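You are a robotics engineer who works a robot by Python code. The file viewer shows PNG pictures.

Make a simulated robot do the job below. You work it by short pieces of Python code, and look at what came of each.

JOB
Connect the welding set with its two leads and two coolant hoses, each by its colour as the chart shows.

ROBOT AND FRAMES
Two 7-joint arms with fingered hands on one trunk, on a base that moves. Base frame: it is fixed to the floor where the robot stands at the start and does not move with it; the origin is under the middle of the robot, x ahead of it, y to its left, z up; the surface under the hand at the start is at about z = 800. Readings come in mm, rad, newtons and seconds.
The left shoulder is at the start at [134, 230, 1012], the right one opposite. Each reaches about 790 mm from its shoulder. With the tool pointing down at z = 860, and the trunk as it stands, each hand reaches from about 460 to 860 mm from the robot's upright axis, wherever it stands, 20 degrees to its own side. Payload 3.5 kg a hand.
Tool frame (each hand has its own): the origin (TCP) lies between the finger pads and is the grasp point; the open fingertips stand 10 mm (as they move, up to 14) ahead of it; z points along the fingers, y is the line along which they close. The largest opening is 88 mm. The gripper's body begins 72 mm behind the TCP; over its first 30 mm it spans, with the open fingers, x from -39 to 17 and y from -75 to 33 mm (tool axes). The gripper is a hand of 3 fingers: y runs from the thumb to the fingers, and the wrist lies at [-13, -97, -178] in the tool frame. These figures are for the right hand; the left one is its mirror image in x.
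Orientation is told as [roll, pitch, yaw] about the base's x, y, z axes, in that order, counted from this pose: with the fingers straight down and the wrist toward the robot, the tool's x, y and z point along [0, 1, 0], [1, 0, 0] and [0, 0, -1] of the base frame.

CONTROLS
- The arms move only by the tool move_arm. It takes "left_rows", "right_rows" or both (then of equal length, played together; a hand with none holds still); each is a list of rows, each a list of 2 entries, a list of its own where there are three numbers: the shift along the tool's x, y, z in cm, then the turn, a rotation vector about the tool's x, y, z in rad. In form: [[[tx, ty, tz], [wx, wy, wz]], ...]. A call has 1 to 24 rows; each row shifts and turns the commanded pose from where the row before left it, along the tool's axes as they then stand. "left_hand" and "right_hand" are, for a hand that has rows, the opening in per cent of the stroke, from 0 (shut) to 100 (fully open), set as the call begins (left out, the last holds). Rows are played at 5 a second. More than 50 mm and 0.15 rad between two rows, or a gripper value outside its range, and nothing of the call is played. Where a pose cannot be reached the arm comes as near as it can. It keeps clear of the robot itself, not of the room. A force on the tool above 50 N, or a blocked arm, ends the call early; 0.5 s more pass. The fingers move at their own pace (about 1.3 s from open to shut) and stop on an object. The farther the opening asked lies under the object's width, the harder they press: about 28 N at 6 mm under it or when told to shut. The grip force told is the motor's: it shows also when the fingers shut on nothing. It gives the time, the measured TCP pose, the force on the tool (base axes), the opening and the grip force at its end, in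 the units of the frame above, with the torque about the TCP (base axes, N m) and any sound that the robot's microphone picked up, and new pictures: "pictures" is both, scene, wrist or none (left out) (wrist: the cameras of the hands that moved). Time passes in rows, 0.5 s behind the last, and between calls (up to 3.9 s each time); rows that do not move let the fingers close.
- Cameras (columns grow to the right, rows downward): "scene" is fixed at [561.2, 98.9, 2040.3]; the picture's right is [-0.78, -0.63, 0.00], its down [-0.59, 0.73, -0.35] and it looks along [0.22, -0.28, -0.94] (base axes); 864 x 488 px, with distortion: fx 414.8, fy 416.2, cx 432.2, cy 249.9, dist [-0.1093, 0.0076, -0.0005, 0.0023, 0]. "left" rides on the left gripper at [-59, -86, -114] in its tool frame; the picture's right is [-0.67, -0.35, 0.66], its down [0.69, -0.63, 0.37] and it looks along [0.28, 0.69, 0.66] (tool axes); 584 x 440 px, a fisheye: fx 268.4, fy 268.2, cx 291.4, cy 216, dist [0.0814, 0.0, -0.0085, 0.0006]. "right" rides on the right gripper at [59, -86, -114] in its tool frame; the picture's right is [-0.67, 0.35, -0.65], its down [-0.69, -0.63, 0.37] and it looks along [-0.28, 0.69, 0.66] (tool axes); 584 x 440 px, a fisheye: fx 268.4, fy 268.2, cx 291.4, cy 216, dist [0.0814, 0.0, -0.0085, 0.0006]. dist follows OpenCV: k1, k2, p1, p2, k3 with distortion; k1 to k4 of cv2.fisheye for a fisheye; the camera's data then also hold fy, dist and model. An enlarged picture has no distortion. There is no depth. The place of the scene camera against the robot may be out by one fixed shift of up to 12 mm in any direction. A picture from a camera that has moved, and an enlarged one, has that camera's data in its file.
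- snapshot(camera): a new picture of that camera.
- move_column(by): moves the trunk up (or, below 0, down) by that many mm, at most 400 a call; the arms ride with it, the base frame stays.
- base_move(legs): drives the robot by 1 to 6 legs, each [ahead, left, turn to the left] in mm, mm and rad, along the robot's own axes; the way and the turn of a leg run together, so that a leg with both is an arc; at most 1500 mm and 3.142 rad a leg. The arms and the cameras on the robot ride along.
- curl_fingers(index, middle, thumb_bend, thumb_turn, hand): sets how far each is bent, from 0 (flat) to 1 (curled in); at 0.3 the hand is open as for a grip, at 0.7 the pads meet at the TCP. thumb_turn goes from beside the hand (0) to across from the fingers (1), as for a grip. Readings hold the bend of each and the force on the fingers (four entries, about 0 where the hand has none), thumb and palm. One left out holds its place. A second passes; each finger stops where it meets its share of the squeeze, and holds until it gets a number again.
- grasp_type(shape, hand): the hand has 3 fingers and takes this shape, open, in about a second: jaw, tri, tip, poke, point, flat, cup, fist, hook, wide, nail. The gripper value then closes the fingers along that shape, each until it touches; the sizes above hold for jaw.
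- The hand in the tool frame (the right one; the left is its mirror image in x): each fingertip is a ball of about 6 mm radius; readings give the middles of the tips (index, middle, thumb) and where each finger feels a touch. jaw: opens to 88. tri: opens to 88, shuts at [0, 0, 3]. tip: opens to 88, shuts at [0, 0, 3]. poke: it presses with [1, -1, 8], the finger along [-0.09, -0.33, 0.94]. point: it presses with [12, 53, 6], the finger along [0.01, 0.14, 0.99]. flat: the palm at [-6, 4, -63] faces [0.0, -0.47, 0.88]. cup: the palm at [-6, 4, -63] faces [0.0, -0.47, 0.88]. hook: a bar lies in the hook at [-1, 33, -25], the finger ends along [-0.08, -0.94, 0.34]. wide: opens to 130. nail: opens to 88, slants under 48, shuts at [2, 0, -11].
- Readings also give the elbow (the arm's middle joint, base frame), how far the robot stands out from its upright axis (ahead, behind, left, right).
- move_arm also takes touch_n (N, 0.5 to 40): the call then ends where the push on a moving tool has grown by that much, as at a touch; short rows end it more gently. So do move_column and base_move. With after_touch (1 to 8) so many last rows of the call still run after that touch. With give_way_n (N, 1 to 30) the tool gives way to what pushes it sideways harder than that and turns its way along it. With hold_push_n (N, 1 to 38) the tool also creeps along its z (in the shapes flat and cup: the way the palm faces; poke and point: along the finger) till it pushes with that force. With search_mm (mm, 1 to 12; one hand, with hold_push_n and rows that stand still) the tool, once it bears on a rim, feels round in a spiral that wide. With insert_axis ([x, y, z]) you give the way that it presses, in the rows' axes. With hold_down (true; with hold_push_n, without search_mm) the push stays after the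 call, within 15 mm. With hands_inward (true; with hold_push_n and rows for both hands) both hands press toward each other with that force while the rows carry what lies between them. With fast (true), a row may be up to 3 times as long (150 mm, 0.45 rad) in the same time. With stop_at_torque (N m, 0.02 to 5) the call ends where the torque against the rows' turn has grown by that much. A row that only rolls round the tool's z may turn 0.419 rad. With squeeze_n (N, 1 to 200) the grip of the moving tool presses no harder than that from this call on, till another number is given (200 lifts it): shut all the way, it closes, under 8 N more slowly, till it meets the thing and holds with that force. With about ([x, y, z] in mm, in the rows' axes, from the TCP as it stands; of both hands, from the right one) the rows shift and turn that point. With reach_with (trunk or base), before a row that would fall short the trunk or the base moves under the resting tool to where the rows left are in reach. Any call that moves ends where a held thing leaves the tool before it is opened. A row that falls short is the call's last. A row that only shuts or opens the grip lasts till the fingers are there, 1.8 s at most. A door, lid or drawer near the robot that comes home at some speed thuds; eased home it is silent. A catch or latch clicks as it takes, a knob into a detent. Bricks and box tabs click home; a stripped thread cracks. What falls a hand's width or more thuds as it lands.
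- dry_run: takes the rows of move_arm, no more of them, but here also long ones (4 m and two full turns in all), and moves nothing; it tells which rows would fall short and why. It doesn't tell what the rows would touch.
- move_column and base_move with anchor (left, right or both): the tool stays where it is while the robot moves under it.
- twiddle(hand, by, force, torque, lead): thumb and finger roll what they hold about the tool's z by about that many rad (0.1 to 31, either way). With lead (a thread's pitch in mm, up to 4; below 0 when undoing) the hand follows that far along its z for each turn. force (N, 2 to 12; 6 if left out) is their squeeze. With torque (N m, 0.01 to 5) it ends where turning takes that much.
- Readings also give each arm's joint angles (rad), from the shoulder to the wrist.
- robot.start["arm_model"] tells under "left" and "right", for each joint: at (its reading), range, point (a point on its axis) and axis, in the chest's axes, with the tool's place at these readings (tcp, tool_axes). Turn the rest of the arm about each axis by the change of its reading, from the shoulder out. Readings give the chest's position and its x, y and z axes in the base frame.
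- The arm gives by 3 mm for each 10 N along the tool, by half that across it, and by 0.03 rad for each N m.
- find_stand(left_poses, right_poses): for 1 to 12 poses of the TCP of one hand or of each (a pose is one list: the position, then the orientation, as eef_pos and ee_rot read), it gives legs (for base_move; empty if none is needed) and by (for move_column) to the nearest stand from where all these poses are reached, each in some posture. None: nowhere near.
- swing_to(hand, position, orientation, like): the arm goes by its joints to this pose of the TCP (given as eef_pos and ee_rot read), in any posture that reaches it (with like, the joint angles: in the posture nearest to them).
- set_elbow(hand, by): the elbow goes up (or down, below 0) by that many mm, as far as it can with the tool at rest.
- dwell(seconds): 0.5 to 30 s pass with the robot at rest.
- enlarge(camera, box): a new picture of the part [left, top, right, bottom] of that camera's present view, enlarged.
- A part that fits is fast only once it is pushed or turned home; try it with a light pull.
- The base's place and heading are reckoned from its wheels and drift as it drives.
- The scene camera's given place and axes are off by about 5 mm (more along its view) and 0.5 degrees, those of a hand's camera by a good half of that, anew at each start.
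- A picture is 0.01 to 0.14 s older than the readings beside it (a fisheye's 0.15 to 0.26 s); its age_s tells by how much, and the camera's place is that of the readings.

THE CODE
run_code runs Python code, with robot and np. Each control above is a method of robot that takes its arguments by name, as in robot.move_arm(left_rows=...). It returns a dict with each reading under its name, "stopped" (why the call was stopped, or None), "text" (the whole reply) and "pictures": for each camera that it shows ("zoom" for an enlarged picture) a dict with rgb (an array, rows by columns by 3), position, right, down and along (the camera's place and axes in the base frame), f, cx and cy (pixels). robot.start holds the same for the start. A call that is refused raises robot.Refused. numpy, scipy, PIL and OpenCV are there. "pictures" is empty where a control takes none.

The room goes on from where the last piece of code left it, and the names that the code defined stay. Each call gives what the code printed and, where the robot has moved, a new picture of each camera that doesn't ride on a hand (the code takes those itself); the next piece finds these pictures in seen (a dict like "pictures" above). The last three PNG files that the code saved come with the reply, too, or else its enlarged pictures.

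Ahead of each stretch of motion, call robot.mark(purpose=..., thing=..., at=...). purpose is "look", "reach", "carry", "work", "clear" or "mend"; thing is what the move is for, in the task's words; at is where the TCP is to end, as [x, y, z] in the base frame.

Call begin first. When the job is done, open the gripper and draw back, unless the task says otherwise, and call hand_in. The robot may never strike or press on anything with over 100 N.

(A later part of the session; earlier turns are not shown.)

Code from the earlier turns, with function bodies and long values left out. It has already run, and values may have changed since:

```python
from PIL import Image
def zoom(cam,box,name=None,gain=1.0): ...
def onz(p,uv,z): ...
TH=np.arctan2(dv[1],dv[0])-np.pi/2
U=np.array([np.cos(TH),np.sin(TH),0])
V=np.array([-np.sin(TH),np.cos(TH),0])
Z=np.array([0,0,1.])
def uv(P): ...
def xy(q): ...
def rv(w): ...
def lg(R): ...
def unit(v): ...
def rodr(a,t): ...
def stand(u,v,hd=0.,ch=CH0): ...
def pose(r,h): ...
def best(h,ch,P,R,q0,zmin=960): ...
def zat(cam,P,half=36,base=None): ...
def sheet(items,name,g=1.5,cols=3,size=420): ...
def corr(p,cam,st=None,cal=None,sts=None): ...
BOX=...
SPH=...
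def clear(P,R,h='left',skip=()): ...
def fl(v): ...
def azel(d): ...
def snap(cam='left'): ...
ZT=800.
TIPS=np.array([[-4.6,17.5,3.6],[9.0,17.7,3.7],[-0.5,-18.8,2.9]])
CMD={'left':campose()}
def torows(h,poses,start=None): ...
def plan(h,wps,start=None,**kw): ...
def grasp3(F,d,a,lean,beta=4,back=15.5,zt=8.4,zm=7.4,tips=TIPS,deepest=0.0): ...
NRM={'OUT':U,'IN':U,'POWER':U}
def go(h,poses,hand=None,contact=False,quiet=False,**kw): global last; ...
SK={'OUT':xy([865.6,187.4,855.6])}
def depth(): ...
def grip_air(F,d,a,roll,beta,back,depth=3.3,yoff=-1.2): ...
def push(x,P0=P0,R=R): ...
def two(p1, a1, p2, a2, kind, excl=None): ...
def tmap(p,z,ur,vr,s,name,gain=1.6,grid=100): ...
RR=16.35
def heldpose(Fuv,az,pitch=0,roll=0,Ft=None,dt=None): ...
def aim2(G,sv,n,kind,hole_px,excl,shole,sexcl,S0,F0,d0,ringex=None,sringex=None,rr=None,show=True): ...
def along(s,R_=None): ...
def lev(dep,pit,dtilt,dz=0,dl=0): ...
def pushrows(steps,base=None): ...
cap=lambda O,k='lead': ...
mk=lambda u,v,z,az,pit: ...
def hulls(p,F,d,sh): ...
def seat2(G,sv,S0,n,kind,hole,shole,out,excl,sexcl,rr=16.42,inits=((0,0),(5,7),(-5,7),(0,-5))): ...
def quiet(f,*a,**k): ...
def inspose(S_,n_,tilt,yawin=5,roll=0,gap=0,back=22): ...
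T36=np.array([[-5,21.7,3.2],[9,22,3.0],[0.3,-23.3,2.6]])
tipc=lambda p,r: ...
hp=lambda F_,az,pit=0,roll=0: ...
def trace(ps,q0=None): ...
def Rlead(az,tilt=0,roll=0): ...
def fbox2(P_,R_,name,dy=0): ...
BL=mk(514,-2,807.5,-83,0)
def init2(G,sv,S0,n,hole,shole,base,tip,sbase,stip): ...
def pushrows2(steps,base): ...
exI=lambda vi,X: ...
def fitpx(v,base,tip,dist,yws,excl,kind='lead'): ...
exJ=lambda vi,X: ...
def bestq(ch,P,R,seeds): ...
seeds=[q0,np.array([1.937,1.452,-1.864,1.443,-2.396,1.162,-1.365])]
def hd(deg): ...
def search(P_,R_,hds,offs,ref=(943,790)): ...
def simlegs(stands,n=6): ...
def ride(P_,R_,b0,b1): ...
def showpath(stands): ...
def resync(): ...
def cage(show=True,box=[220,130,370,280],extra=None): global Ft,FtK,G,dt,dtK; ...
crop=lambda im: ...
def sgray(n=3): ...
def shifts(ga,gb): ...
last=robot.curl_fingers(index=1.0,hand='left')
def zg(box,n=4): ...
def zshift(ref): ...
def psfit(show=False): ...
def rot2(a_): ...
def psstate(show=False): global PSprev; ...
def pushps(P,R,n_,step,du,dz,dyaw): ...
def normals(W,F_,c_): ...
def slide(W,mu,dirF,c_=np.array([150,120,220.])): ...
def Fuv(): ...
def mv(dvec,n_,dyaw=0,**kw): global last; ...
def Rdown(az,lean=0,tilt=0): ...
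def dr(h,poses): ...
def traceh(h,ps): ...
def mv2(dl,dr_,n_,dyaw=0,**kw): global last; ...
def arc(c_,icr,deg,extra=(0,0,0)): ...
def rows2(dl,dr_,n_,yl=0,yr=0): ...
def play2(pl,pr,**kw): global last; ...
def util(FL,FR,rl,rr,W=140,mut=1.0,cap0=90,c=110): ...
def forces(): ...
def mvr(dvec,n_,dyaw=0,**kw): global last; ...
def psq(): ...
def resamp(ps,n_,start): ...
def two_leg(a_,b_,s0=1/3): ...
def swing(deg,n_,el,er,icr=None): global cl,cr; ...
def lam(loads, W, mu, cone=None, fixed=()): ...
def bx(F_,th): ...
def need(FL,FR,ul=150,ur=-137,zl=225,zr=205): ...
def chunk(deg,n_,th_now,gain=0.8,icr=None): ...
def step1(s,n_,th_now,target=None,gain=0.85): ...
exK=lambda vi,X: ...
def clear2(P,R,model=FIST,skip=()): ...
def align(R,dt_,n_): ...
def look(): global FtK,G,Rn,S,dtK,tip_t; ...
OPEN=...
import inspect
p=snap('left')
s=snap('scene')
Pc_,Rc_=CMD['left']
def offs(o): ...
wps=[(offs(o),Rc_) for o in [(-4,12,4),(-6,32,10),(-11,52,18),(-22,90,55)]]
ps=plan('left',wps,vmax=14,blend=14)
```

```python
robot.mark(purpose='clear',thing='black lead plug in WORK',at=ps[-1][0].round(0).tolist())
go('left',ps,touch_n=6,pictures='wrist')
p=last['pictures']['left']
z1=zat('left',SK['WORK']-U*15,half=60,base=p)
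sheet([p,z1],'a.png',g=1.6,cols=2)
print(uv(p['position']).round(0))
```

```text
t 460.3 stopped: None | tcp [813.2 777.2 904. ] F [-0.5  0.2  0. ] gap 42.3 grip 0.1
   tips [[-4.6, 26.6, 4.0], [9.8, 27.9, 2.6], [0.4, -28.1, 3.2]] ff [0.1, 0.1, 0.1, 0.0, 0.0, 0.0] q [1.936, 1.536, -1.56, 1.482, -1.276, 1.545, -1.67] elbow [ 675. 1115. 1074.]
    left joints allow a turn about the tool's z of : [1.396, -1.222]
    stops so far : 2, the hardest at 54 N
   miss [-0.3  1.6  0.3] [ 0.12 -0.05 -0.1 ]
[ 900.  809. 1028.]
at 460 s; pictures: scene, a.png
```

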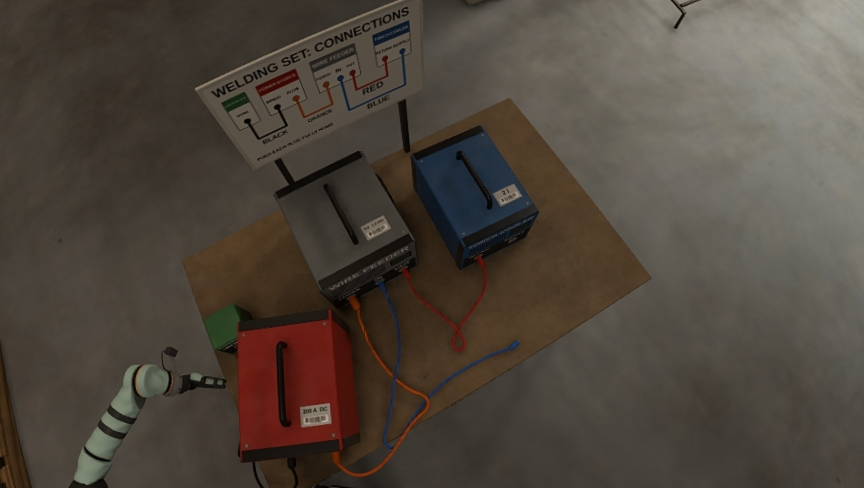

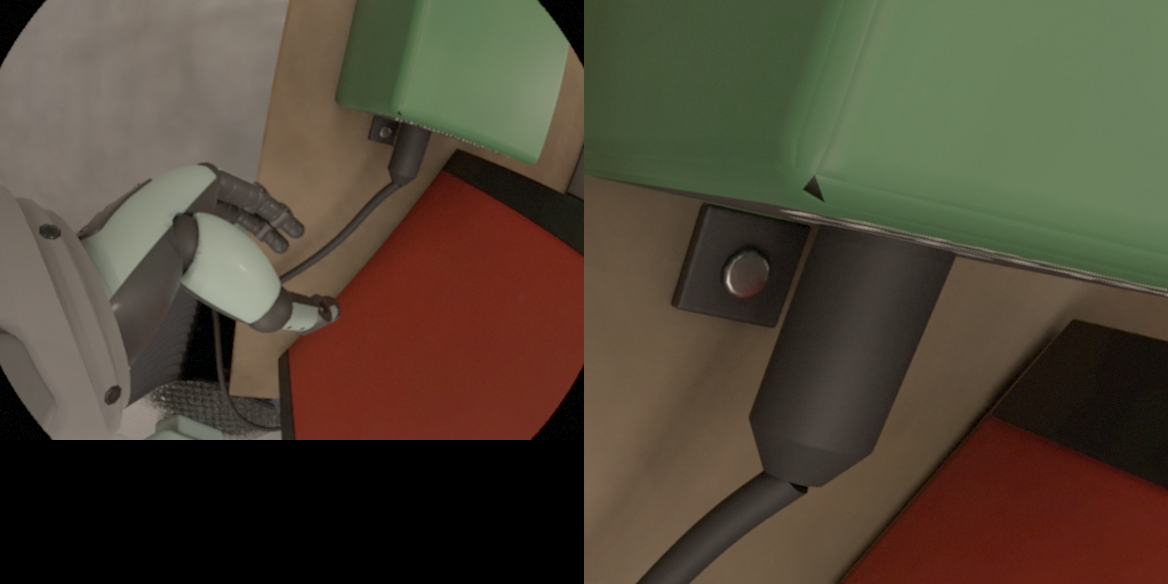

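```python
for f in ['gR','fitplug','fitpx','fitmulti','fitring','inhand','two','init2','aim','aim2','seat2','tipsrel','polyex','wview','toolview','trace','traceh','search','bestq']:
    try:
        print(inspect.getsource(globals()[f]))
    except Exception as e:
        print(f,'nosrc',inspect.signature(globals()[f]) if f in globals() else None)
s=snap('scene')
zb=zat('scene',xy([514,10,807.5]),half=22,base=s); zs=zat('scene',SK['SUPPLY'],half=30,base=s)
sheet([zb,zs],'a.png',g=1.5,cols=2)
print(BL, SK, NRM)
```

```text
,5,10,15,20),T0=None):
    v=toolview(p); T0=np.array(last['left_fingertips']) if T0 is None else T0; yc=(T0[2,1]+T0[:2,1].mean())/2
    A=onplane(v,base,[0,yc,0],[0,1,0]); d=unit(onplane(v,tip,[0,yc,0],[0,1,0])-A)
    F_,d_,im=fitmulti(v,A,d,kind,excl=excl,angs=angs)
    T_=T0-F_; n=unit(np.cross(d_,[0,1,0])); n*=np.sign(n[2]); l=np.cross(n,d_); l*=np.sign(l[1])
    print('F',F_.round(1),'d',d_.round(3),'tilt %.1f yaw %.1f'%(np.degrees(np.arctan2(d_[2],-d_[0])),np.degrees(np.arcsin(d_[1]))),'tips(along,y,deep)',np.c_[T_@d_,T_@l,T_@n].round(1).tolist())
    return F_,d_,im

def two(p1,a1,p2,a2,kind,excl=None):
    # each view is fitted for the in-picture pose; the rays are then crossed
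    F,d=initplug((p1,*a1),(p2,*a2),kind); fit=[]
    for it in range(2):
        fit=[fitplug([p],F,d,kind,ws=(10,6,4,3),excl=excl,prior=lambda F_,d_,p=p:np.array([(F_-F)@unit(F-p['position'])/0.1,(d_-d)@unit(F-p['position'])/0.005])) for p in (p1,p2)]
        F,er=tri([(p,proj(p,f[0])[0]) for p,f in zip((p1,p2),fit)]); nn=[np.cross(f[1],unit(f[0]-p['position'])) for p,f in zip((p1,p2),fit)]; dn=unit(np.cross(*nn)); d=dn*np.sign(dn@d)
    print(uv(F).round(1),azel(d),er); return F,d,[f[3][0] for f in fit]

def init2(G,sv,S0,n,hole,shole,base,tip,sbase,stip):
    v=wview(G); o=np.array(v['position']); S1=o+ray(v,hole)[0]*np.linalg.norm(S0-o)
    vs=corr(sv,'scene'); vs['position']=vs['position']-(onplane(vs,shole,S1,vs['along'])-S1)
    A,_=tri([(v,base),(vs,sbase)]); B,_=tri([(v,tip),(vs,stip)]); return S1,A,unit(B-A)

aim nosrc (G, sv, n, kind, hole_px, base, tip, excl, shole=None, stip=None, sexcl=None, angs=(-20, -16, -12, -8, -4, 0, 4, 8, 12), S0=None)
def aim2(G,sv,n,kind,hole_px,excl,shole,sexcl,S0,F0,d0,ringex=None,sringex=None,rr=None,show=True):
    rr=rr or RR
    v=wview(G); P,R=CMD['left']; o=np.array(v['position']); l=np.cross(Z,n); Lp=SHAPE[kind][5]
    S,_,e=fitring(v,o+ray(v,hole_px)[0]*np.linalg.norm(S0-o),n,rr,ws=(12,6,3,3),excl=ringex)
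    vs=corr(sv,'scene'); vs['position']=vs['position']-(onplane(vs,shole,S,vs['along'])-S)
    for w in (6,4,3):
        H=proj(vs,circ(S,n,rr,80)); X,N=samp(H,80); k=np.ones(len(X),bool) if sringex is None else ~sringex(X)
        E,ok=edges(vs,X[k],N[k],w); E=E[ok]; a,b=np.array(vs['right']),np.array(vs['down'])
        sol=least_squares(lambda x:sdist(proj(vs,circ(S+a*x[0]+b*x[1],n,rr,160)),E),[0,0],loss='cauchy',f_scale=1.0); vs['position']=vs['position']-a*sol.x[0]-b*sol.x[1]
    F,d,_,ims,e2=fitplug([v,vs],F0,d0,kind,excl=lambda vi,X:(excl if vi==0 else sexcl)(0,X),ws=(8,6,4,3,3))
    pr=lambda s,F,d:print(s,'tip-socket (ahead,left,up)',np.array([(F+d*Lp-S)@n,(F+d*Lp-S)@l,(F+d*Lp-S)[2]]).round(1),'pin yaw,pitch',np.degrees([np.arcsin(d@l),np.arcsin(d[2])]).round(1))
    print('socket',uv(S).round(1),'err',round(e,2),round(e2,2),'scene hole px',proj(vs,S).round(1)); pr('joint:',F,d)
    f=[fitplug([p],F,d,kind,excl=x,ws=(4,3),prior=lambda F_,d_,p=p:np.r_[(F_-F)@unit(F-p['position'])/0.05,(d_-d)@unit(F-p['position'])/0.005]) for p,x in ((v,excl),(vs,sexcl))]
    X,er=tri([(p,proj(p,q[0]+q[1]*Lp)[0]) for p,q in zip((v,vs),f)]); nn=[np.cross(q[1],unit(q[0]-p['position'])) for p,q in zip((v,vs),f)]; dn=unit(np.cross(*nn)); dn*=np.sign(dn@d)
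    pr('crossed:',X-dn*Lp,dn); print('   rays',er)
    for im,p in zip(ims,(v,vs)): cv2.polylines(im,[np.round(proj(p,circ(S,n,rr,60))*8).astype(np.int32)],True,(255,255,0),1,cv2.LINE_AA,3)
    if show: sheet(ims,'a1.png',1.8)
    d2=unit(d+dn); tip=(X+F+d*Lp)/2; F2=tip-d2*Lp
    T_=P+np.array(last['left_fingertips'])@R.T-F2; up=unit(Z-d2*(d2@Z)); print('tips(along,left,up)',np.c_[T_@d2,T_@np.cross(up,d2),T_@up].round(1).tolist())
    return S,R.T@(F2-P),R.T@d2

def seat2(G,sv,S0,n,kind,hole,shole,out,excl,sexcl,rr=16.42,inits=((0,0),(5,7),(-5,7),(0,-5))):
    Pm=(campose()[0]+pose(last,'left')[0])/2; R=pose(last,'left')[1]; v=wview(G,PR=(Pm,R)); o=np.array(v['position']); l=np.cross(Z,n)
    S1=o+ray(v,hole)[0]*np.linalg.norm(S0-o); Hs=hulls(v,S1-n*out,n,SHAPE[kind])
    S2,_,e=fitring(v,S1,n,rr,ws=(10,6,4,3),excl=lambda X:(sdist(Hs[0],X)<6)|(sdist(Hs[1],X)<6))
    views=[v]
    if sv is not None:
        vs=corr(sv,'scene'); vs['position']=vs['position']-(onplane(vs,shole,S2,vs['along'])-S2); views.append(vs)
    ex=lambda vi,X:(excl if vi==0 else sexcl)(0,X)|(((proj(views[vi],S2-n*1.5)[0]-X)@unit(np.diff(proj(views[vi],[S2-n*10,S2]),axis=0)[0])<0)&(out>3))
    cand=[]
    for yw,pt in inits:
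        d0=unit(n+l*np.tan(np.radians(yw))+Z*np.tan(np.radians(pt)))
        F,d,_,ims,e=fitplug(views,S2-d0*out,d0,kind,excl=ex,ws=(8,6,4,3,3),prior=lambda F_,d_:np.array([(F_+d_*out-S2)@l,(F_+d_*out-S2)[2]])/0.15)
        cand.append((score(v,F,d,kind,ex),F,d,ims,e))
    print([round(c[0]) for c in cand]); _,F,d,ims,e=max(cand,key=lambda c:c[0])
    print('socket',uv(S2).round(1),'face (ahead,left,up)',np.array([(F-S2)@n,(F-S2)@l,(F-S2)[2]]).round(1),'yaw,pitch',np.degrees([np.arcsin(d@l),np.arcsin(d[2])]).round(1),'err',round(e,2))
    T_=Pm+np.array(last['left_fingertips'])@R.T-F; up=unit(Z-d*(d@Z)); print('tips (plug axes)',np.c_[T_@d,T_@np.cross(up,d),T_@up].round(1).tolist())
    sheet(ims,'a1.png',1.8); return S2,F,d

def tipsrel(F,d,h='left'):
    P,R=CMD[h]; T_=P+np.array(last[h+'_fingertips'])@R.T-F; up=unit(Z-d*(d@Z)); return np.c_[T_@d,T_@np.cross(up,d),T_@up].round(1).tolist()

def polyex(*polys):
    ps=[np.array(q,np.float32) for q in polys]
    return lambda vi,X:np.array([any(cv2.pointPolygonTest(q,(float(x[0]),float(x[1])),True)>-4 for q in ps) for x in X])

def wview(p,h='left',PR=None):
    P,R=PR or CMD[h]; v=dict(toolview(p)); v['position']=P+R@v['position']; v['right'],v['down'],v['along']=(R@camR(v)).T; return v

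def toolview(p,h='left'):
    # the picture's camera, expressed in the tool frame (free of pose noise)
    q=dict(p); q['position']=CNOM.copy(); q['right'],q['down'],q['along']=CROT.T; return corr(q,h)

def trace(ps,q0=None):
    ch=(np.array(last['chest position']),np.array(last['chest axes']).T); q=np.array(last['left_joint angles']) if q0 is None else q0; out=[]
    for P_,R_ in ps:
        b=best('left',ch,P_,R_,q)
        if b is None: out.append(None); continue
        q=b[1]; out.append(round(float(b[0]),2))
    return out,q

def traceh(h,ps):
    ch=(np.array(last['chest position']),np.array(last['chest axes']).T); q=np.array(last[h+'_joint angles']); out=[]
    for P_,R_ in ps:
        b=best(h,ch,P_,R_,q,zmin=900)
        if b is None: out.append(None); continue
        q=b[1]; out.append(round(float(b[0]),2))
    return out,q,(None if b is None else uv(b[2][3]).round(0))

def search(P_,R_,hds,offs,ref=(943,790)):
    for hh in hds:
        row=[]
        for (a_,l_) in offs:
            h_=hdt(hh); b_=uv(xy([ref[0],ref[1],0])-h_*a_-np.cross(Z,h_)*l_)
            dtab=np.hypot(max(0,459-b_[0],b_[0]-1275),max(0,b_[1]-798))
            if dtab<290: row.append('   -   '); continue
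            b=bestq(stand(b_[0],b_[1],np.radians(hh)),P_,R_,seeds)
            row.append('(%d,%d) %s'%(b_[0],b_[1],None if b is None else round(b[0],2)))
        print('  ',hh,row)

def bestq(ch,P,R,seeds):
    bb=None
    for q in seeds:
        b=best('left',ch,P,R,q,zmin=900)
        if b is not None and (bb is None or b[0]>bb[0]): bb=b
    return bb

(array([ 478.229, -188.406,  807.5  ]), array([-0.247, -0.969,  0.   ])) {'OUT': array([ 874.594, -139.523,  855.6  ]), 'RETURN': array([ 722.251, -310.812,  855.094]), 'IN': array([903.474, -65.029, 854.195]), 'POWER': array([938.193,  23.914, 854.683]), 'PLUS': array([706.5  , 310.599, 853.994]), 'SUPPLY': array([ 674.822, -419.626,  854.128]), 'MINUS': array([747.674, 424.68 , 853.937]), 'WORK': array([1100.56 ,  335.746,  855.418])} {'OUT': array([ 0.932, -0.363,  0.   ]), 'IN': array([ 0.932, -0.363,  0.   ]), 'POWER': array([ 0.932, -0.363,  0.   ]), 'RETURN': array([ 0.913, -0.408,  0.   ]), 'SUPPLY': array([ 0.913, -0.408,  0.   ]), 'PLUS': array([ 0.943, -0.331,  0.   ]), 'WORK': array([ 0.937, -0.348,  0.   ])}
at 460 s; pictures: a.png
```

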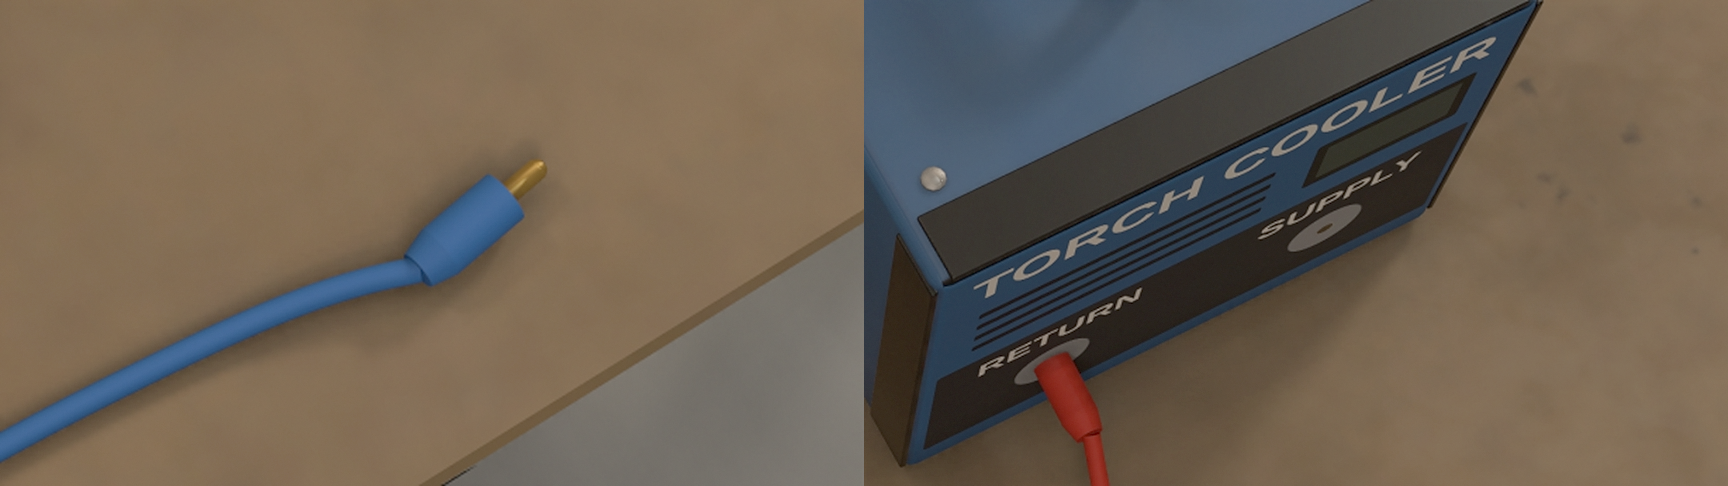

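```python
print(T36,TIPS,RR,ZT)
zc=corr(zb,'scene')
A=onz(zc,(507,195),807.5); B=onz(zc,(541,166),807.5); C=onz(zc,(416,270),807.5)
print(uv(A),uv(B),uv(C),azel(unit(B-C)))
```

```text
[[ -5.   21.7   3.2]
 [  9.   22.    3. ]
 [  0.3 -23.3   2.6]] [[ -4.6  17.5   3.6]
 [  9.   17.7   3.7]
 [ -0.5 -18.8   2.9]] 16.35 800.0
[514.034  -0.453 807.5  ] [515.906 -12.953 807.5  ] [509.647  32.339 807.5  ] (-82.1, 0.0)
at 460 s; pictures: none, as the robot has not moved
```

```python
zz=zoom('scene',[320,270,560,480]); sheet([zz],'a.png',g=1.5)
FB,dB=mk(514,-0.5,807.5,-82.1,0)
Pg,Rg=grasp3(FB,dB,14,0,beta=4,back=15.5,tips=TIPS)
nS=NRM['SUPPLY']; SS=SK['SUPPLY']; print(uv(SS),azel(nS))
for roll in (0,8,15):
  Pi,Ri=inspose(SS,nS,14,4,roll,0,15.5)
  for st in [(70,-385,13),(110,-380,24),(30,-380,0),(100,-340,15),(120,-300,10),(130,-420,20),(150,-380,0),(150,-330,0),(160,-450,15)]:
    ch=stand(st[0],st[1],np.radians(st[2])); b1=bestq(ch,Pg,Rg,seeds); b2=bestq(ch,Pi,Ri,seeds)
    print(roll,st,None if b1 is None else (round(b1[0],2),b1[1].round(2)),None if b2 is None else (round(b2[0],2),b2[1].round(2)))
```

```text
depth 5.7 tip z [10.8  7.4 10.5] rel [[-9.0, 17.1, 3.3], [-22.1, 18.2, -0.1], [-15.6, -18.8, 3.0]]
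[ 781.104 -146.107  854.128] (-2.8, 0.0)
0 (70, -385, 13) (np.float64(0.36), array([ 0.86,  1.75, -0.6 ,  2.15, -1.95,  0.85, -2.58])) (np.float64(0.65), array([ 2.2 ,  0.4 , -1.91,  0.86, -2.18,  1.76, -1.49]))
0 (110, -380, 24) (np.float64(0.35), array([ 1.14,  1.46, -0.74,  2.16, -2.14,  1.1 , -2.64])) (np.float64(0.54), array([ 2.21,  0.14, -1.77,  0.7 , -2.28,  1.82, -1.58]))
0 (30, -380, 0) (np.float64(0.36), array([ 0.65,  2.2 , -0.75,  2.15, -1.5 ,  0.31, -2.55])) (np.float64(0.62), array([ 2.16,  0.73, -1.94,  1.03, -2.23,  1.77, -1.43]))
0 (100, -340, 15) (np.float64(0.19), array([ 0.91,  1.67, -0.59,  2.33, -2.18,  1.  , -2.4 ])) (np.float64(0.67), array([ 2.25,  0.33, -1.88,  0.95, -2.19,  1.84, -1.41]))
0 (120, -300, 10) (np.float64(-0.01), array([ 0.81,  1.9 , -0.58,  2.52, -2.27,  0.85, -2.06])) (np.float64(0.64), array([ 2.28,  0.44, -1.88,  1.18, -2.22,  1.92, -1.26]))
0 (130, -420, 20) (np.float64(0.33), array([ 2.32,  1.8 , -2.22,  2.18, -1.79,  0.57, -2.65])) (np.float64(0.64), array([ 2.25,  0.46, -1.87,  1.14, -2.22,  1.76, -1.38]))
0 (150, -380, 0) (np.float64(0.03), array([ 1.69,  2.54, -1.78,  2.48, -1.68,  0.53, -2.84])) (np.float64(0.56), array([ 2.31,  1.01, -1.99,  1.74, -2.3 ,  1.89, -1.09]))
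0 (150, -330, 0) (np.float64(-0.1), array([ 2.37,  2.65, -2.18,  2.62, -2.17,  1.09, -2.77])) (np.float64(0.58), array([ 2.34,  0.87, -1.99,  1.68, -2.24,  1.9 , -1.04]))
0 (160, -450, 15) (np.float64(0.01), array([ 1.79,  2.11, -1.73,  2.23, -1.55,  0.6 , -2.99])) (np.float64(0.59), array([ 2.28,  0.76, -1.92,  1.5 , -2.27,  1.76, -1.24]))
8 (70, -385, 13) (np.float64(0.36), array([ 0.86,  1.75, -0.6 ,  2.15, -1.95,  0.85, -2.58])) (np.float64(0.59), array([ 2.21,  0.33, -1.97,  0.82, -2.26,  1.83, -1.51]))
8 (110, -380, 24) (np.float64(0.35), array([ 1.14,  1.46, -0.74,  2.16, -2.14,  1.1 , -2.64])) (np.float64(0.46), array([ 2.21,  0.06, -1.83,  0.64, -2.37,  1.88, -1.61]))
8 (30, -380, 0) (np.float64(0.36), array([ 0.65,  2.2 , -0.75,  2.15, -1.5 ,  0.31, -2.55])) (np.float64(0.54), array([ 2.18,  0.65, -2.03,  1.01, -2.29,  1.83, -1.44]))
8 (100, -340, 15) (np.float64(0.19), array([ 0.91,  1.67, -0.59,  2.33, -2.18,  1.  , -2.4 ])) (np.float64(0.59), array([ 2.26,  0.25, -1.95,  0.89, -2.27,  1.91, -1.45]))
8 (120, -300, 10) (np.float64(-0.01), array([ 0.81,  1.9 , -0.58,  2.52, -2.27,  0.85, -2.06])) (np.float64(0.58), array([ 2.32,  0.35, -1.99,  1.13, -2.22,  1.96, -1.29]))
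8 (130, -420, 20) (np.float64(0.33), array([ 2.32,  1.8 , -2.22,  2.18, -1.79,  0.57, -2.65])) (np.float64(0.59), array([ 2.29,  0.38, -1.97,  1.12, -2.25,  1.8 , -1.37]))
8 (150, -380, 0) (np.float64(0.03), array([ 1.69,  2.54, -1.78,  2.48, -1.68,  0.53, -2.84])) (np.float64(0.48), array([ 2.36,  0.91, -2.08,  1.72, -2.34,  1.95, -1.09]))
8 (150, -330, 0) (np.float64(-0.1), array([ 2.37,  2.65, -2.18,  2.62, -2.17,  1.09, -2.77])) (np.float64(0.53), array([ 2.34,  0.78, -2.02,  1.65, -2.33,  2.03, -1.09]))
8 (160, -450, 15) (np.float64(0.01), array([ 1.79,  2.11, -1.73,  2.23, -1.55,  0.6 , -2.99])) (np.float64(0.53), array([ 2.33,  0.67, -2.03,  1.49, -2.29,  1.8 , -1.21]))
15 (70, -385, 13) (np.float64(0.36), array([ 0.86,  1.75, -0.6 ,  2.15, -1.95,  0.85, -2.58])) (np.float64(0.53), array([ 2.2 ,  0.26, -2.03,  0.78, -2.34,  1.89, -1.54]))
15 (110, -380, 24) (np.float64(0.35), array([ 1.14,  1.46, -0.74,  2.16, -2.14,  1.1 , -2.64])) (np.float64(0.39), array([ 2.21, -0.01, -1.89,  0.58, -2.44,  1.93, -1.65]))
15 (30, -380, 0) (np.float64(0.36), array([ 0.65,  2.2 , -0.75,  2.15, -1.5 ,  0.31, -2.55])) (np.float64(0.48), array([ 2.18,  0.59, -2.08,  0.98, -2.36,  1.89, -1.46]))
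15 (100, -340, 15) (np.float64(0.19), array([ 0.91,  1.67, -0.59,  2.33, -2.18,  1.  , -2.4 ])) (np.float64(0.53), array([ 2.26,  0.17, -2.01,  0.84, -2.34,  1.98, -1.5 ]))
15 (120, -300, 10) (np.float64(-0.01), array([ 0.81,  1.9 , -0.58,  2.52, -2.27,  0.85, -2.06])) (np.float64(0.52), array([ 2.32,  0.27, -2.04,  1.08, -2.29,  2.04, -1.35]))
15 (130, -420, 20) (np.float64(0.33), array([ 2.32,  1.8 , -2.22,  2.18, -1.79,  0.57, -2.65])) (np.float64(0.53), array([ 2.3 ,  0.32, -2.01,  1.1 , -2.34,  1.87, -1.39]))
15 (150, -380, 0) (np.float64(0.03), array([ 1.69,  2.54, -1.78,  2.48, -1.68,  0.53, -2.84])) (np.float64(0.44), array([ 2.36,  0.83, -2.13,  1.7 , -2.41,  2.05, -1.12]))
15 (150, -330, 0) (np.float64(-0.1), array([ 2.37,  2.65, -2.18,  2.62, -2.17,  1.09, -2.77])) (np.float64(0.47), array([ 2.37,  0.69, -2.1 ,  1.61, -2.35,  2.09, -1.12]))
15 (160, -450, 15) (np.float64(0.01), array([ 1.79,  2.11, -1.73,  2.23, -1.55,  0.6 , -2.99])) (np.float64(0.49), array([ 2.35,  0.6 , -2.08,  1.48, -2.37,  1.88, -1.22]))
at 460 s; pictures: a.png
```

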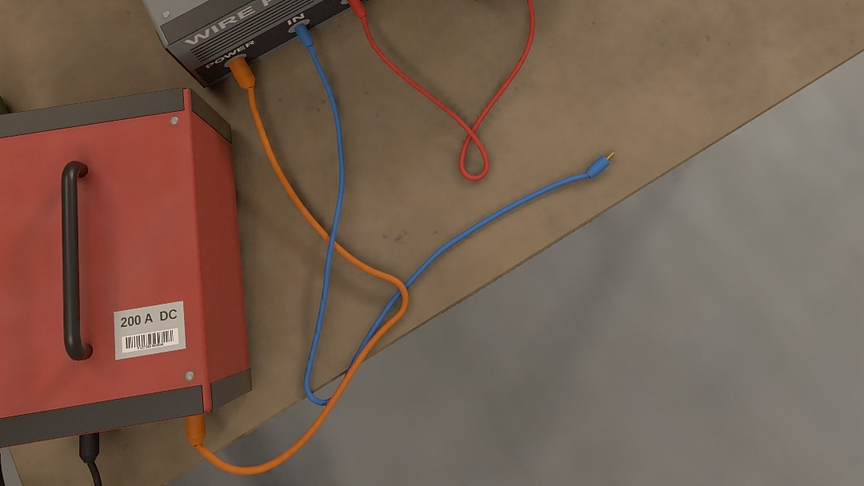

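```python
zc=corr(zz,'scene')
blue=[(310,46,852),(322,75,840),(335,110,822),(341,150,808),(341,190,806),(331,242,812),(324,300,806),(314,350,804),(307,385,804),(313,400,800),(325,402,800),(345,378,802),(365,345,804),(385,315,804),(405,287,804),(440,252,804),(480,225,804),(520,202,804),(560,184,804),(588,177,807)]
Bp=np.array([uv(onz(zc,(a,b),c)) for a,b,c in blue]); print(Bp.round(0).tolist()); seg=np.linalg.norm(np.diff(Bp,axis=0),axis=1); print(seg.sum(),np.cumsum(seg).round(0))
orange=[(249,88,850),(258,125,830),(280,172,810),(305,212,805),(331,242,805),(360,265,815),(390,278,835),(405,295,850),(398,318,850),(370,345,845),(340,390,840),(310,435,835),(275,465,835),(245,471,840),(215,462,848),(198,445,852)]
Op=np.array([uv(onz(zc,(a,b),c)) for a,b,c in orange]); print(Op.round(0).tolist(),np.linalg.norm(np.diff(Op,axis=0),axis=1).sum())
tail=uv(SS-nS*32)
for hk in (Bp[5],Bp[14],(Bp[5]+Bp[14])/2): print(hk.round(0),np.linalg.norm(Bp[0]-hk)+np.linalg.norm(tail-hk))
red=[(365,20,850),(385,62,830),(425,97,810),(465,128,808),(483,160,806),(478,178,806),(463,165,806),(475,128,812),(505,85,815),(527,40,835)]
print(np.array([uv(onz(zc,(a,b),c)) for a,b,c in red]).round(0).tolist())
```

```text
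[[835.0, 270.0, 852.0], [796.0, 274.0, 840.0], [749.0, 281.0, 822.0], [701.0, 299.0, 808.0], [655.0, 324.0, 806.0], [603.0, 366.0, 812.0], [547.0, 406.0, 806.0], [501.0, 445.0, 804.0], [471.0, 470.0, 804.0], [452.0, 472.0, 800.0], [443.0, 461.0, 800.0], [454.0, 426.0, 802.0], [475.0, 387.0, 804.0], [493.0, 348.0, 804.0], [509.0, 310.0, 804.0], [523.0, 250.0, 804.0], [526.0, 188.0, 804.0], [525.0, 127.0, 804.0], [518.0, 69.0, 804.0], [507.0, 33.0, 807.0]]
913.6871271683239 [ 42.  92. 146. 197. 264. 335. 394. 434. 453. 468. 504. 549. 591. 633. 695. 757. 817. 876. 914.]
[[826.0, 366.0, 850.0], [781.0, 379.0, 830.0], [715.0, 383.0, 810.0], [654.0, 378.0, 805.0], [604.0, 366.0, 805.0], [560.0, 347.0, 815.0], [527.0, 321.0, 835.0], [500.0, 314.0, 850.0], [482.0, 334.0, 850.0], [472.0, 379.0, 845.0], [447.0, 434.0, 840.0], [422.0, 488.0, 835.0], [414.0, 538.0, 835.0], [426.0, 570.0, 840.0], [452.0, 594.0, 848.0], [478.0, 602.0, 852.0]] 701.3152530902104
[603. 366. 812.] 786.2666800118061
[509. 310. 804.] 848.9074914297739
[556. 338. 808.] 812.2193891117433
[[831.0, 188.0, 850.0], [771.0, 192.0, 830.0], [706.0, 166.0, 810.0], [644.0, 141.0, 808.0], [595.0, 141.0, 806.0], [579.0, 159.0, 806.0], [603.0, 168.0, 806.0], [636.0, 130.0, 812.0], [666.0, 64.0, 815.0], [700.0, 10.0, 835.0]]
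at 460 s; pictures: none, as the robot has not moved
```

```python
import linecache
ks=[k for k in linecache.cache.keys() if not k.endswith('.py') or 'piece' in k or 'cell' in k]
print(len(ks),ks[:5],ks[-5:])
print(go.__code__.co_filename)
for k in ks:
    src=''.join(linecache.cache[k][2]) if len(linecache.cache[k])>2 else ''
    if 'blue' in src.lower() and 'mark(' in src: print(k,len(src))
```

```text
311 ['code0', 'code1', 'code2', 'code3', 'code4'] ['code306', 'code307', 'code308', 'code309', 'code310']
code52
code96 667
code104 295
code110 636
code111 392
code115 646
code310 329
at 460 s; pictures: none, as the robot has not moved
```

```python
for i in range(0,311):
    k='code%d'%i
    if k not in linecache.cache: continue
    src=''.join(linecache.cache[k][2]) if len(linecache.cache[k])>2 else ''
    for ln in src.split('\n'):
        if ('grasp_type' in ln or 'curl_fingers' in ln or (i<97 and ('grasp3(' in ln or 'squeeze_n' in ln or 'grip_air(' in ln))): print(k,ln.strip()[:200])
print(SPH); print(BOX); print(OPEN)
```

```text
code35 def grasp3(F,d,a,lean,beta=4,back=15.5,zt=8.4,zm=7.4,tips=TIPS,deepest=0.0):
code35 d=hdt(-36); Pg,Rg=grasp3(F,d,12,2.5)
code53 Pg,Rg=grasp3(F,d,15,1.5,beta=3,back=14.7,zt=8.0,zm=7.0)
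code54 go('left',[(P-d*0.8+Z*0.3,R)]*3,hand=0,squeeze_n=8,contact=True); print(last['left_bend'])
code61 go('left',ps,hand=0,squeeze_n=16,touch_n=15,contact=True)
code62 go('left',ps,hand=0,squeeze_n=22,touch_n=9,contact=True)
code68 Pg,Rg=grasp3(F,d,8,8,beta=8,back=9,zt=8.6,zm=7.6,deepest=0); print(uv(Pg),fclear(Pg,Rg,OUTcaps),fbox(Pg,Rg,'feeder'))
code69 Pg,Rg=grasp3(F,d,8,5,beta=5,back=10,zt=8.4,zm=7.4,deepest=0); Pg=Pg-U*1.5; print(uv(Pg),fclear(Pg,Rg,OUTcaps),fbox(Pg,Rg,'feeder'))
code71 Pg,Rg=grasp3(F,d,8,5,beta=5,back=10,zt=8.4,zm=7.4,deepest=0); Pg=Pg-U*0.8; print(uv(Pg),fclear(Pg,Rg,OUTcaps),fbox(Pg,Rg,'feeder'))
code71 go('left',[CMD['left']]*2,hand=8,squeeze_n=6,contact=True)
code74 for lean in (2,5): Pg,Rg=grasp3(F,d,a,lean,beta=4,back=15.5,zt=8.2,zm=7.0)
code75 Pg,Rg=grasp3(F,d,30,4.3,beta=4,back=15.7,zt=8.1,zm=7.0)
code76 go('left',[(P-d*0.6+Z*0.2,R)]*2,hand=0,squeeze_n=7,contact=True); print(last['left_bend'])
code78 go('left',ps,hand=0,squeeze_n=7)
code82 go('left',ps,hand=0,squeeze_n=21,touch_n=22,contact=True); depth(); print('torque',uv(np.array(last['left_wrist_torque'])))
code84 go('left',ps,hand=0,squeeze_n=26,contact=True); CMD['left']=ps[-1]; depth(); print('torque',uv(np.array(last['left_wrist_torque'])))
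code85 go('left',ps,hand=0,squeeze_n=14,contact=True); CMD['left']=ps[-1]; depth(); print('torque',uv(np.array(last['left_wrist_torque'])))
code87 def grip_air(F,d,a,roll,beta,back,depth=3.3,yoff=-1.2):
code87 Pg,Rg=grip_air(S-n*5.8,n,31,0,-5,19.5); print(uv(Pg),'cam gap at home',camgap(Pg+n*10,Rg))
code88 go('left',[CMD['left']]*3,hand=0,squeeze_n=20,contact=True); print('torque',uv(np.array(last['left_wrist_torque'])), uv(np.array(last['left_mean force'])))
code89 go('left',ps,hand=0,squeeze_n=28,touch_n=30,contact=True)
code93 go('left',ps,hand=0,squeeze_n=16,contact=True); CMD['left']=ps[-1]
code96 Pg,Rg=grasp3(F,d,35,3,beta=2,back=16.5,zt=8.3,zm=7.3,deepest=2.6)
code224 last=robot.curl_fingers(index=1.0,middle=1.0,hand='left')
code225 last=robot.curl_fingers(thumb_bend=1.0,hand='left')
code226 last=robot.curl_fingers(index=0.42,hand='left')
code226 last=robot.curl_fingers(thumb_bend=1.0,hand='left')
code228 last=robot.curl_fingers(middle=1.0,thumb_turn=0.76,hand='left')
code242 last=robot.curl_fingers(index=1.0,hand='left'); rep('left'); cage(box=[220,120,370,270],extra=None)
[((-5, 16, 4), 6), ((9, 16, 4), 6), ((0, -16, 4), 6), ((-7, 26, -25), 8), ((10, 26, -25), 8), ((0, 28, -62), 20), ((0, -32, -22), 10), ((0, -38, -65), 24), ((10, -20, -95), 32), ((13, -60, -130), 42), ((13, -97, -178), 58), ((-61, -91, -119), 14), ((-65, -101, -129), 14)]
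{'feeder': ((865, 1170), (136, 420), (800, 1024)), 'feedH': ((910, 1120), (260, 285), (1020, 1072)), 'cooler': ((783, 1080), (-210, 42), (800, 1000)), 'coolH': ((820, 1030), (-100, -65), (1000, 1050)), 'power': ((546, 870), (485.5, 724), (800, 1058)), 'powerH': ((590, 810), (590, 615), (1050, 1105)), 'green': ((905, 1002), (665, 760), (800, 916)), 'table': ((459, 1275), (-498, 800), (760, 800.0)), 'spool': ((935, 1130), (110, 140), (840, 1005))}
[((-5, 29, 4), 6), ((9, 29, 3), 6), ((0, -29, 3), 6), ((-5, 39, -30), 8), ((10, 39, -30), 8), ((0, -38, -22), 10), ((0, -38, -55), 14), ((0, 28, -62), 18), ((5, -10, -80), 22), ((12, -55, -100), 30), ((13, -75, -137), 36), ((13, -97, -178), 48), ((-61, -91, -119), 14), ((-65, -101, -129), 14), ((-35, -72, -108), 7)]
at 460 s; pictures: none, as the robot has not moved
```

```python
ST_=(70,-385,13)
Pg,Rg=grasp3(FB,dB,12,2,beta=3,back=15.5,zt=6.4,zm=6.3,tips=TIPS)
bnow=np.array(last['robot x, y, heading']); bend=np.r_[xy([ST_[0],ST_[1],0])[:2],TH+np.radians(ST_[2])]
Pcar,Rcar=ride(xy([440,0,1110]),Rg,bend,bnow); print(uv(Pcar).round(0),uv(Rcar.T).round(2))
P_,R_=CMD['left']; w=lg(Rcar@R_.T); print(np.degrees(np.linalg.norm(w)))
wps=[(xy([795,825,985]),rv(w*0.25)@R_),(Pcar,Rcar)]
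ps=plan('left',wps,vmax=42,wmax=0.14,blend=60); print(len(ps))
for p_,r_ in ps: print(uv(p_).round(0),clear2(p_,r_,OPEN))
print(dr('left',ps)); print(traceh('left',ps))
print(robot.dry_run(left_rows=torows('left',ps))['text'])
print(last['stands out'] if 'stands out' in last else [k for k in last])
```

```text
depth 3.7 tip z [9.2 6.3 7.8] rel [[-9.3, 17.2, 1.7], [-22.6, 18.1, -1.2], [-15.4, -18.9, 0.3]]
[ 691.  866. 1110.] [[ 0.68  0.7  -0.21]
 [ 0.72 -0.69  0.03]
 [-0.12 -0.17 -0.98]]
112.76957724544746
16
[812. 781. 912.] {'green': (77.0, 3), 'table': (77.7, 1), 'ps': (89.4, 2)}
[807. 794. 933.] {'green': (83.5, 3), 'table': (98.8, 1), 'ps': (98.9, 2)}
[802. 807. 955.] {'green': (93.4, 3), 'table': (122.6, 1), 'ps': (109.3, 2)}
[797. 820. 977.] {'green': (108.8, 3), 'table': (146.8, 1), 'ps': (119.7, 2)}
[789. 827. 992.] {'green': (122.7, 0), 'table': (164.5, 1), 'ps': (124.6, 2)}
[ 779.  831. 1004.] {'green': (134.7, 3), 'table': (177.4, 1), 'ps': (125.7, 2)}
[ 770.  835. 1015.] {'green': (148.1, 3), 'table': (190.5, 1), 'ps': (127.1, 2)}
[ 760.  839. 1027.] {'green': (162.8, 3), 'table': (203.9, 1), 'ps': (128.9, 2)}
[ 751.  842. 1038.] {'green': (177.8, 0), 'table': (217.4, 1), 'ps': (131.0, 2)}
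[ 741.  846. 1050.] {'green': (193.2, 0), 'table': (231.0, 1), 'ps': (133.9, 2)}
[ 732.  850. 1061.] {'green': (208.8, 1), 'table': (244.8, 1), 'ps': (131.9, 0)}
[ 722.  853. 1072.] {'green': (223.7, 1), 'table': (258.6, 1), 'ps': (130.8, 0)}
[ 712.  857. 1084.] {'green': (239.1, 1), 'table': (272.5, 1), 'ps': (131.1, 0)}
[ 703.  861. 1095.] {'green': (255.1, 1), 'table': (286.5, 1), 'ps': (132.6, 0)}
[ 694.  864. 1106.] {'green': (270.5, 1), 'table': (299.5, 1), 'ps': (135.2, 0)}
[ 691.  866. 1110.] {'green': (276.5, 1), 'table': (304.5, 1), 'ps': (136.5, 0)}
every row is in reach
([1.04, 1.01, 0.98, 0.95, 0.89, 0.81, 0.73, 0.65, 0.57, 0.49, 0.4, 0.32, 0.23, 0.14, 0.05, 0.01], array([ 2.935,  1.882, -1.772,  1.999, -1.724,  1.755, -2.988]), array([ 601., 1204., 1115.]))
every row is in reach
left fingertips at the last pose, as now bent (base frame): [[964.0, 529.0, 1108.0], [977.0, 534.0, 1106.0], [946.0, 581.0, 1106.0]]
[668.0, 265.0, 551.0, 586.0]
at 460 s; pictures: scene
```

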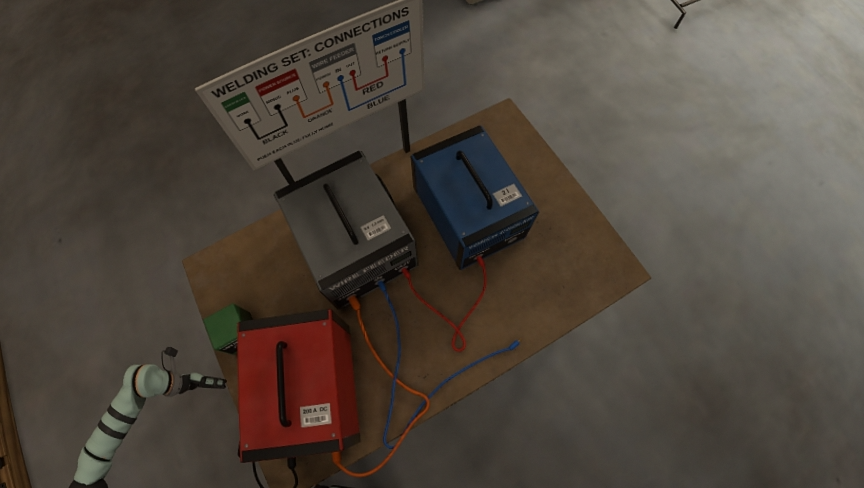

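```python
chend=stand(ST_[0],ST_[1],np.radians(ST_[2]))
for pos in ([440,0,1110],[470,-20,1100]):
  for ln in (0,25,45):
    for yw in (0,-20,-40):
        Rr_=rodr(Z,np.radians(yw))@Rg@rv(np.array([np.radians(-ln),0,0]))
        Pcar,Rcar=ride(xy(pos),Rr_,bend,bnow); w=lg(Rcar@R_.T)
        ps=plan('left',[(xy([795,825,985]),rv(w*0.25)@R_),(Pcar,Rcar)],vmax=42,wmax=0.14,blend=60)
        t=traceh('left',ps); print(pos,ln,yw,'z',uv(Rr_[:,2]).round(2),'turn',round(np.degrees(np.linalg.norm(w))),'+',round(np.degrees(np.linalg.norm(lg(Rg@Rr_.T)))),min(x if x is not None else -9 for x in t[0]),t[1].round(2),t[2])
```

```text
[440, 0, 1110] 0 0 z [ 0.05 -0.2  -0.98] turn 113 + 0 0.01 [ 2.94  1.88 -1.77  2.   -1.72  1.75 -2.99] [ 601. 1204. 1115.]
[440, 0, 1110] 0 -20 z [-0.02 -0.21 -0.98] turn 128 + 20 -0.38 [ 1.73  1.82 -0.54  1.85 -1.55  1.82 -3.39] [ 622. 1190. 1094.]
[440, 0, 1110] 0 -40 z [-0.09 -0.19 -0.98] turn 144 + 40 -0.79 [ 1.63  1.68 -0.42  1.7  -1.54  2.   -3.79] [ 649. 1164. 1078.]
[440, 0, 1110] 25 0 z [ 0.47 -0.15 -0.87] turn 122 + 25 0.3 [-0.4   1.75  1.6   2.21 -1.89  1.37 -2.64] [ 574. 1248. 1063.]
[440, 0, 1110] 25 -20 z [ 0.39 -0.3  -0.87] turn 134 + 28 -0.11 [ 0.16  1.67  1.06  2.06 -1.57  1.34 -3.11] [ 597. 1239. 1028.]
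[440, 0, 1110] 25 -40 z [ 0.26 -0.41 -0.87] turn 147 + 42 -0.54 [ 0.89  1.43  0.52  1.9  -1.61  1.73 -3.54] [ 656. 1177.  975.]
[440, 0, 1110] 45 0 z [ 0.74 -0.08 -0.67] turn 132 + 45 0.05 [-0.35  1.58  1.49  2.47 -2.26  1.12 -2.28] [ 556. 1273. 1022.]
[440, 0, 1110] 45 -20 z [ 0.67 -0.33 -0.67] turn 141 + 45 0.16 [-0.52  1.51  1.51  2.28 -1.52  0.67 -2.84] [ 535. 1287. 1018.]
[440, 0, 1110] 45 -40 z [ 0.51 -0.54 -0.67] turn 151 + 53 -0.4 [ 0.61  1.24  0.78  2.08 -1.56  1.36 -3.4 ] [ 635. 1190.  905.]
[470, -20, 1100] 0 0 z [ 0.05 -0.2  -0.98] turn 113 + 0 0.12 [ 2.79  1.8  -1.69  2.   -1.7   1.63 -2.88] [ 611. 1185. 1130.]
[470, -20, 1100] 0 -20 z [-0.02 -0.21 -0.98] turn 128 + 20 -0.3 [ 2.1   1.77 -0.99  1.87 -1.53  1.68 -3.3 ] [ 631. 1174. 1107.]
[470, -20, 1100] 0 -40 z [-0.09 -0.19 -0.98] turn 144 + 40 -0.71 [ 1.73  1.6  -0.54  1.71 -1.56  1.93 -3.71] [ 663. 1141. 1078.]
[470, -20, 1100] 25 0 z [ 0.47 -0.15 -0.87] turn 122 + 25 0.31 [-0.41  1.85  1.54  2.21 -1.96  1.29 -2.51] [ 586. 1230. 1082.]
[470, -20, 1100] 25 -20 z [ 0.39 -0.3  -0.87] turn 134 + 28 -0.0 [ 0.36  1.73  0.79  2.08 -1.58  1.22 -3.  ] [ 607. 1225. 1042.]
[470, -20, 1100] 25 -40 z [ 0.26 -0.41 -0.87] turn 147 + 42 -0.47 [ 0.94  1.47  0.35  1.92 -1.55  1.55 -3.48] [ 658. 1174.  987.]
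[470, -20, 1100] 45 0 z [ 0.74 -0.08 -0.67] turn 132 + 45 0.05 [-0.59  1.71  1.6   2.46 -2.43  1.05 -2.04] [ 565. 1257. 1060.]
[470, -20, 1100] 45 -20 z [ 0.67 -0.33 -0.67] turn 141 + 45 0.22 [-0.8   1.62  1.65  2.29 -1.67  0.48 -2.58] [ 542. 1275. 1058.]
[470, -20, 1100] 45 -40 z [ 0.51 -0.54 -0.67] turn 151 + 53 -0.34 [ 0.67  1.25  0.63  2.11 -1.59  1.25 -3.34] [ 643. 1180.  909.]
at 460 s; pictures: none, as the robot has not moved
```

```python
Pcar,Rfull=ride(xy([460,-10,1110]),Rg,bend,bnow); wf=lg(Rfull@R_.T)
for fr in (0.6,0.72,0.85):
    Rcar=rv(wf*fr)@R_
    ps=plan('left',[(xy([795,825,985]),rv(wf*fr*0.3)@R_),(Pcar,Rcar)],vmax=42,wmax=0.14,blend=60)
    t=traceh('left',ps); Pe,Re=ride(Pcar,Rcar,bnow,bend)
    p2=plan('left',[(Pg+Z*35,Rg),(Pg,Rg)],start=(Pe,Re),vmax=42,wmax=0.14,blend=30); q=t[1]; ms=[]
    for a,b in p2:
        bb=best('left',chend,a,b,q,zmin=900); q=bb[1]; ms.append(round(float(bb[0]),2))
    print(fr,len(ps),uv(Re[:,2]).round(2),t,ms,q.round(2))
Rcar=rv(wf*0.72)@R_
ps=plan('left',[(xy([795,825,985]),rv(wf*0.72*0.3)@R_),(Pcar,Rcar)],vmax=42,wmax=0.14,blend=60)
print(dr('left',ps)); print(min(min(v[0] for v in clear2(a,b,OPEN).values()) for a,b in ps))
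legs,path=simlegs([(100,380,12.6),ST_]); print(np.round(legs,3))
for b in path:
    Pl,Rl=ride(Pcar,Rcar,path[0],b); Pr,Rr_=ride(*pose(last,'right'),path[0],b); bu=uv(np.array([b[0],b[1],0]))
    print(bu[:2].round(0),round(np.degrees(b[2]-TH)),'L',uv(Pl).round(0),clear2(Pl,Rl,OPEN)['ps'],'R',uv(Pr).round(0),clear2(Pr,Rr_,OPEN)['ps'],clear(Pr,Rr_,'right',skip=('power','powerH'))[:2])
```

```text
0.6 10 [-0.05 -0.58 -0.81] ([1.03, 1.0, 0.95, 0.91, 0.87, 0.82, 0.74, 0.65, 0.57, 0.53], array([ 2.35 ,  1.722, -1.21 ,  1.802, -1.799,  2.102, -2.471]), array([ 631., 1163., 1123.])) [0.53, 0.52, 0.47, 0.43, 0.38, 0.35, 0.34, 0.34] [ 0.56  1.56 -0.19  2.17 -2.18  1.09 -2.64]
0.72 12 [-0.05 -0.47 -0.88] ([1.04, 1.0, 0.97, 0.94, 0.89, 0.83, 0.75, 0.67, 0.59, 0.5, 0.43, 0.4], array([ 2.529,  1.749, -1.399,  1.852, -1.764,  1.972, -2.606]), array([ 622., 1171., 1129.])) [0.4, 0.41, 0.41, 0.4, 0.37, 0.35, 0.34, 0.34] [ 0.56  1.55 -0.18  2.17 -2.18  1.1  -2.65]
0.85 14 [-0.02 -0.34 -0.94] ([1.04, 1.01, 0.98, 0.95, 0.89, 0.82, 0.75, 0.67, 0.6, 0.52, 0.43, 0.35, 0.27, 0.25], array([ 2.719,  1.78 , -1.596,  1.909, -1.731,  1.832, -2.755]), array([ 614., 1180., 1131.])) [0.26, 0.29, 0.32, 0.35, 0.35, 0.34, 0.34, 0.34] [ 0.56  1.55 -0.18  2.17 -2.18  1.1  -2.65]
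every row is in reach
77.7
[[  47.667 -526.339    0.844]
 [-198.739 -739.344    0.007]]
[157. 890.] -36 L [ 696.  844. 1110.] (125.9, 0) R [ 247.  425. 1120.] (255.7, 1) (366.2, 'table')
[118. 811.] -28 L [ 658.  841. 1110.] (114.4, 0) R [ 272.  364. 1120.] (265.3, 1) (353.4, 'table')
[ 90. 728.] -20 L [ 621.  833. 1110.] (99.4, 0) R [ 305.  306. 1120.] (280.7, 1) (338.8, 'table')
[ 74. 641.] -12 L [ 585.  820. 1110.] (82.0, 0) R [ 346.  254. 1120.] (300.7, 1) (324.7, 'table')
[ 70. 553.] -4 L [ 551.  802. 1110.] (70.2, 0) R [ 394.  208. 1120.] (320.9, 1) (314.1, 'table')
[ 79. 465.] 5 L [ 520.  779. 1110.] (71.3, 0) R [ 448.  169. 1120.] (333.3, 1) (310.3, 'table')
[100. 380.] 13 L [ 493.  752. 1110.] (82.9, 0) R [ 507.  138. 1120.] (337.1, 1) (291.7, 'cooler')
[ 95. 253.] 13 L [ 487.  625. 1110.] (57.1, 0) R [ 502.   11. 1120.] (453.2, 4) (282.1, 'cooler')
[ 89. 125.] 13 L [ 481.  498. 1110.] (47.8, 1) R [ 497. -116. 1120.] (570.3, 4) (286.6, 'cooler')
[84. -2.] 13 L [ 476.  371. 1110.] (125.0, 4) R [ 492. -243. 1120.] (688.3, 4) (293.5, 'cooler')
[  79. -130.] 13 L [ 470.  244. 1110.] (232.3, 4) R [ 487. -370. 1120.] (807.0, 4) (310.3, 'table')
[  75. -257.] 13 L [ 465.  117. 1110.] (345.9, 7) R [ 483. -497. 1120.] (927.7, 4) (310.3, 'table')
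[  70. -385.] 13 L [ 460.  -10. 1110.] (461.1, 7) R [ 479. -624. 1120.] (1049.8, 4) (331.5, 'table')
at 460 s; pictures: scene
```

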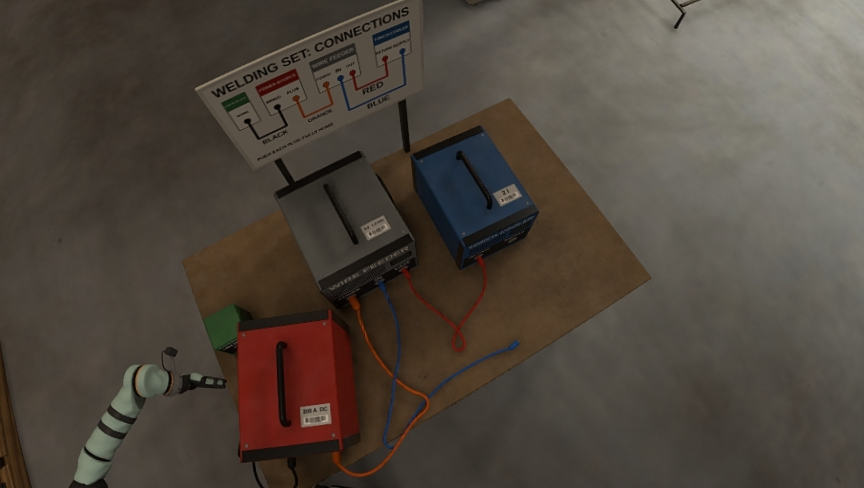

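```python
Pcar,_=ride(xy([450,-10,1130]),Rg,bend,bnow); Rcar=rv(wf*0.68)@R_
ps=plan('left',[(xy([795,825,990]),rv(wf*0.68*0.3)@R_),(Pcar,Rcar)],vmax=42,wmax=0.14,blend=60)
t=dr('left',ps); print(t)
if t.startswith('every'):
    robot.mark(purpose='clear',thing='black lead plug in WORK',at=fl(Pcar))
    go('left',ps,hand=29,squeeze_n=200,pictures='wrist')
    p=last['pictures']['left']; pr=snap('right'); sheet([p,pr],'a.png',g=1.5,cols=2)
```

```text
every row is in reach
t 463.0 stopped: None | tcp [ 690.4  851.2 1130.7] F [ 0.   0.2 -0.4] gap 27.3 grip 0.0
   tips [[-5.1, 18.2, 2.8], [9.1, 18.5, 3.6], [-0.3, -19.3, 2.7]] ff [0.0, 0.0, 0.0, 0.0, 0.0, 0.0] q [2.545, 1.731, -1.347, 1.792, -1.81, 2.119, -2.625] elbow [ 621. 1166. 1134.]
    left joints allow a turn about the tool's z of : [0.524, -0.873]
    stops so far : 2, the hardest at 54 N
   miss [ 0.9 -0.4  0.7] [ 0.17 -0.04 -0.12]
at 463 s; pictures: scene, a.png
```

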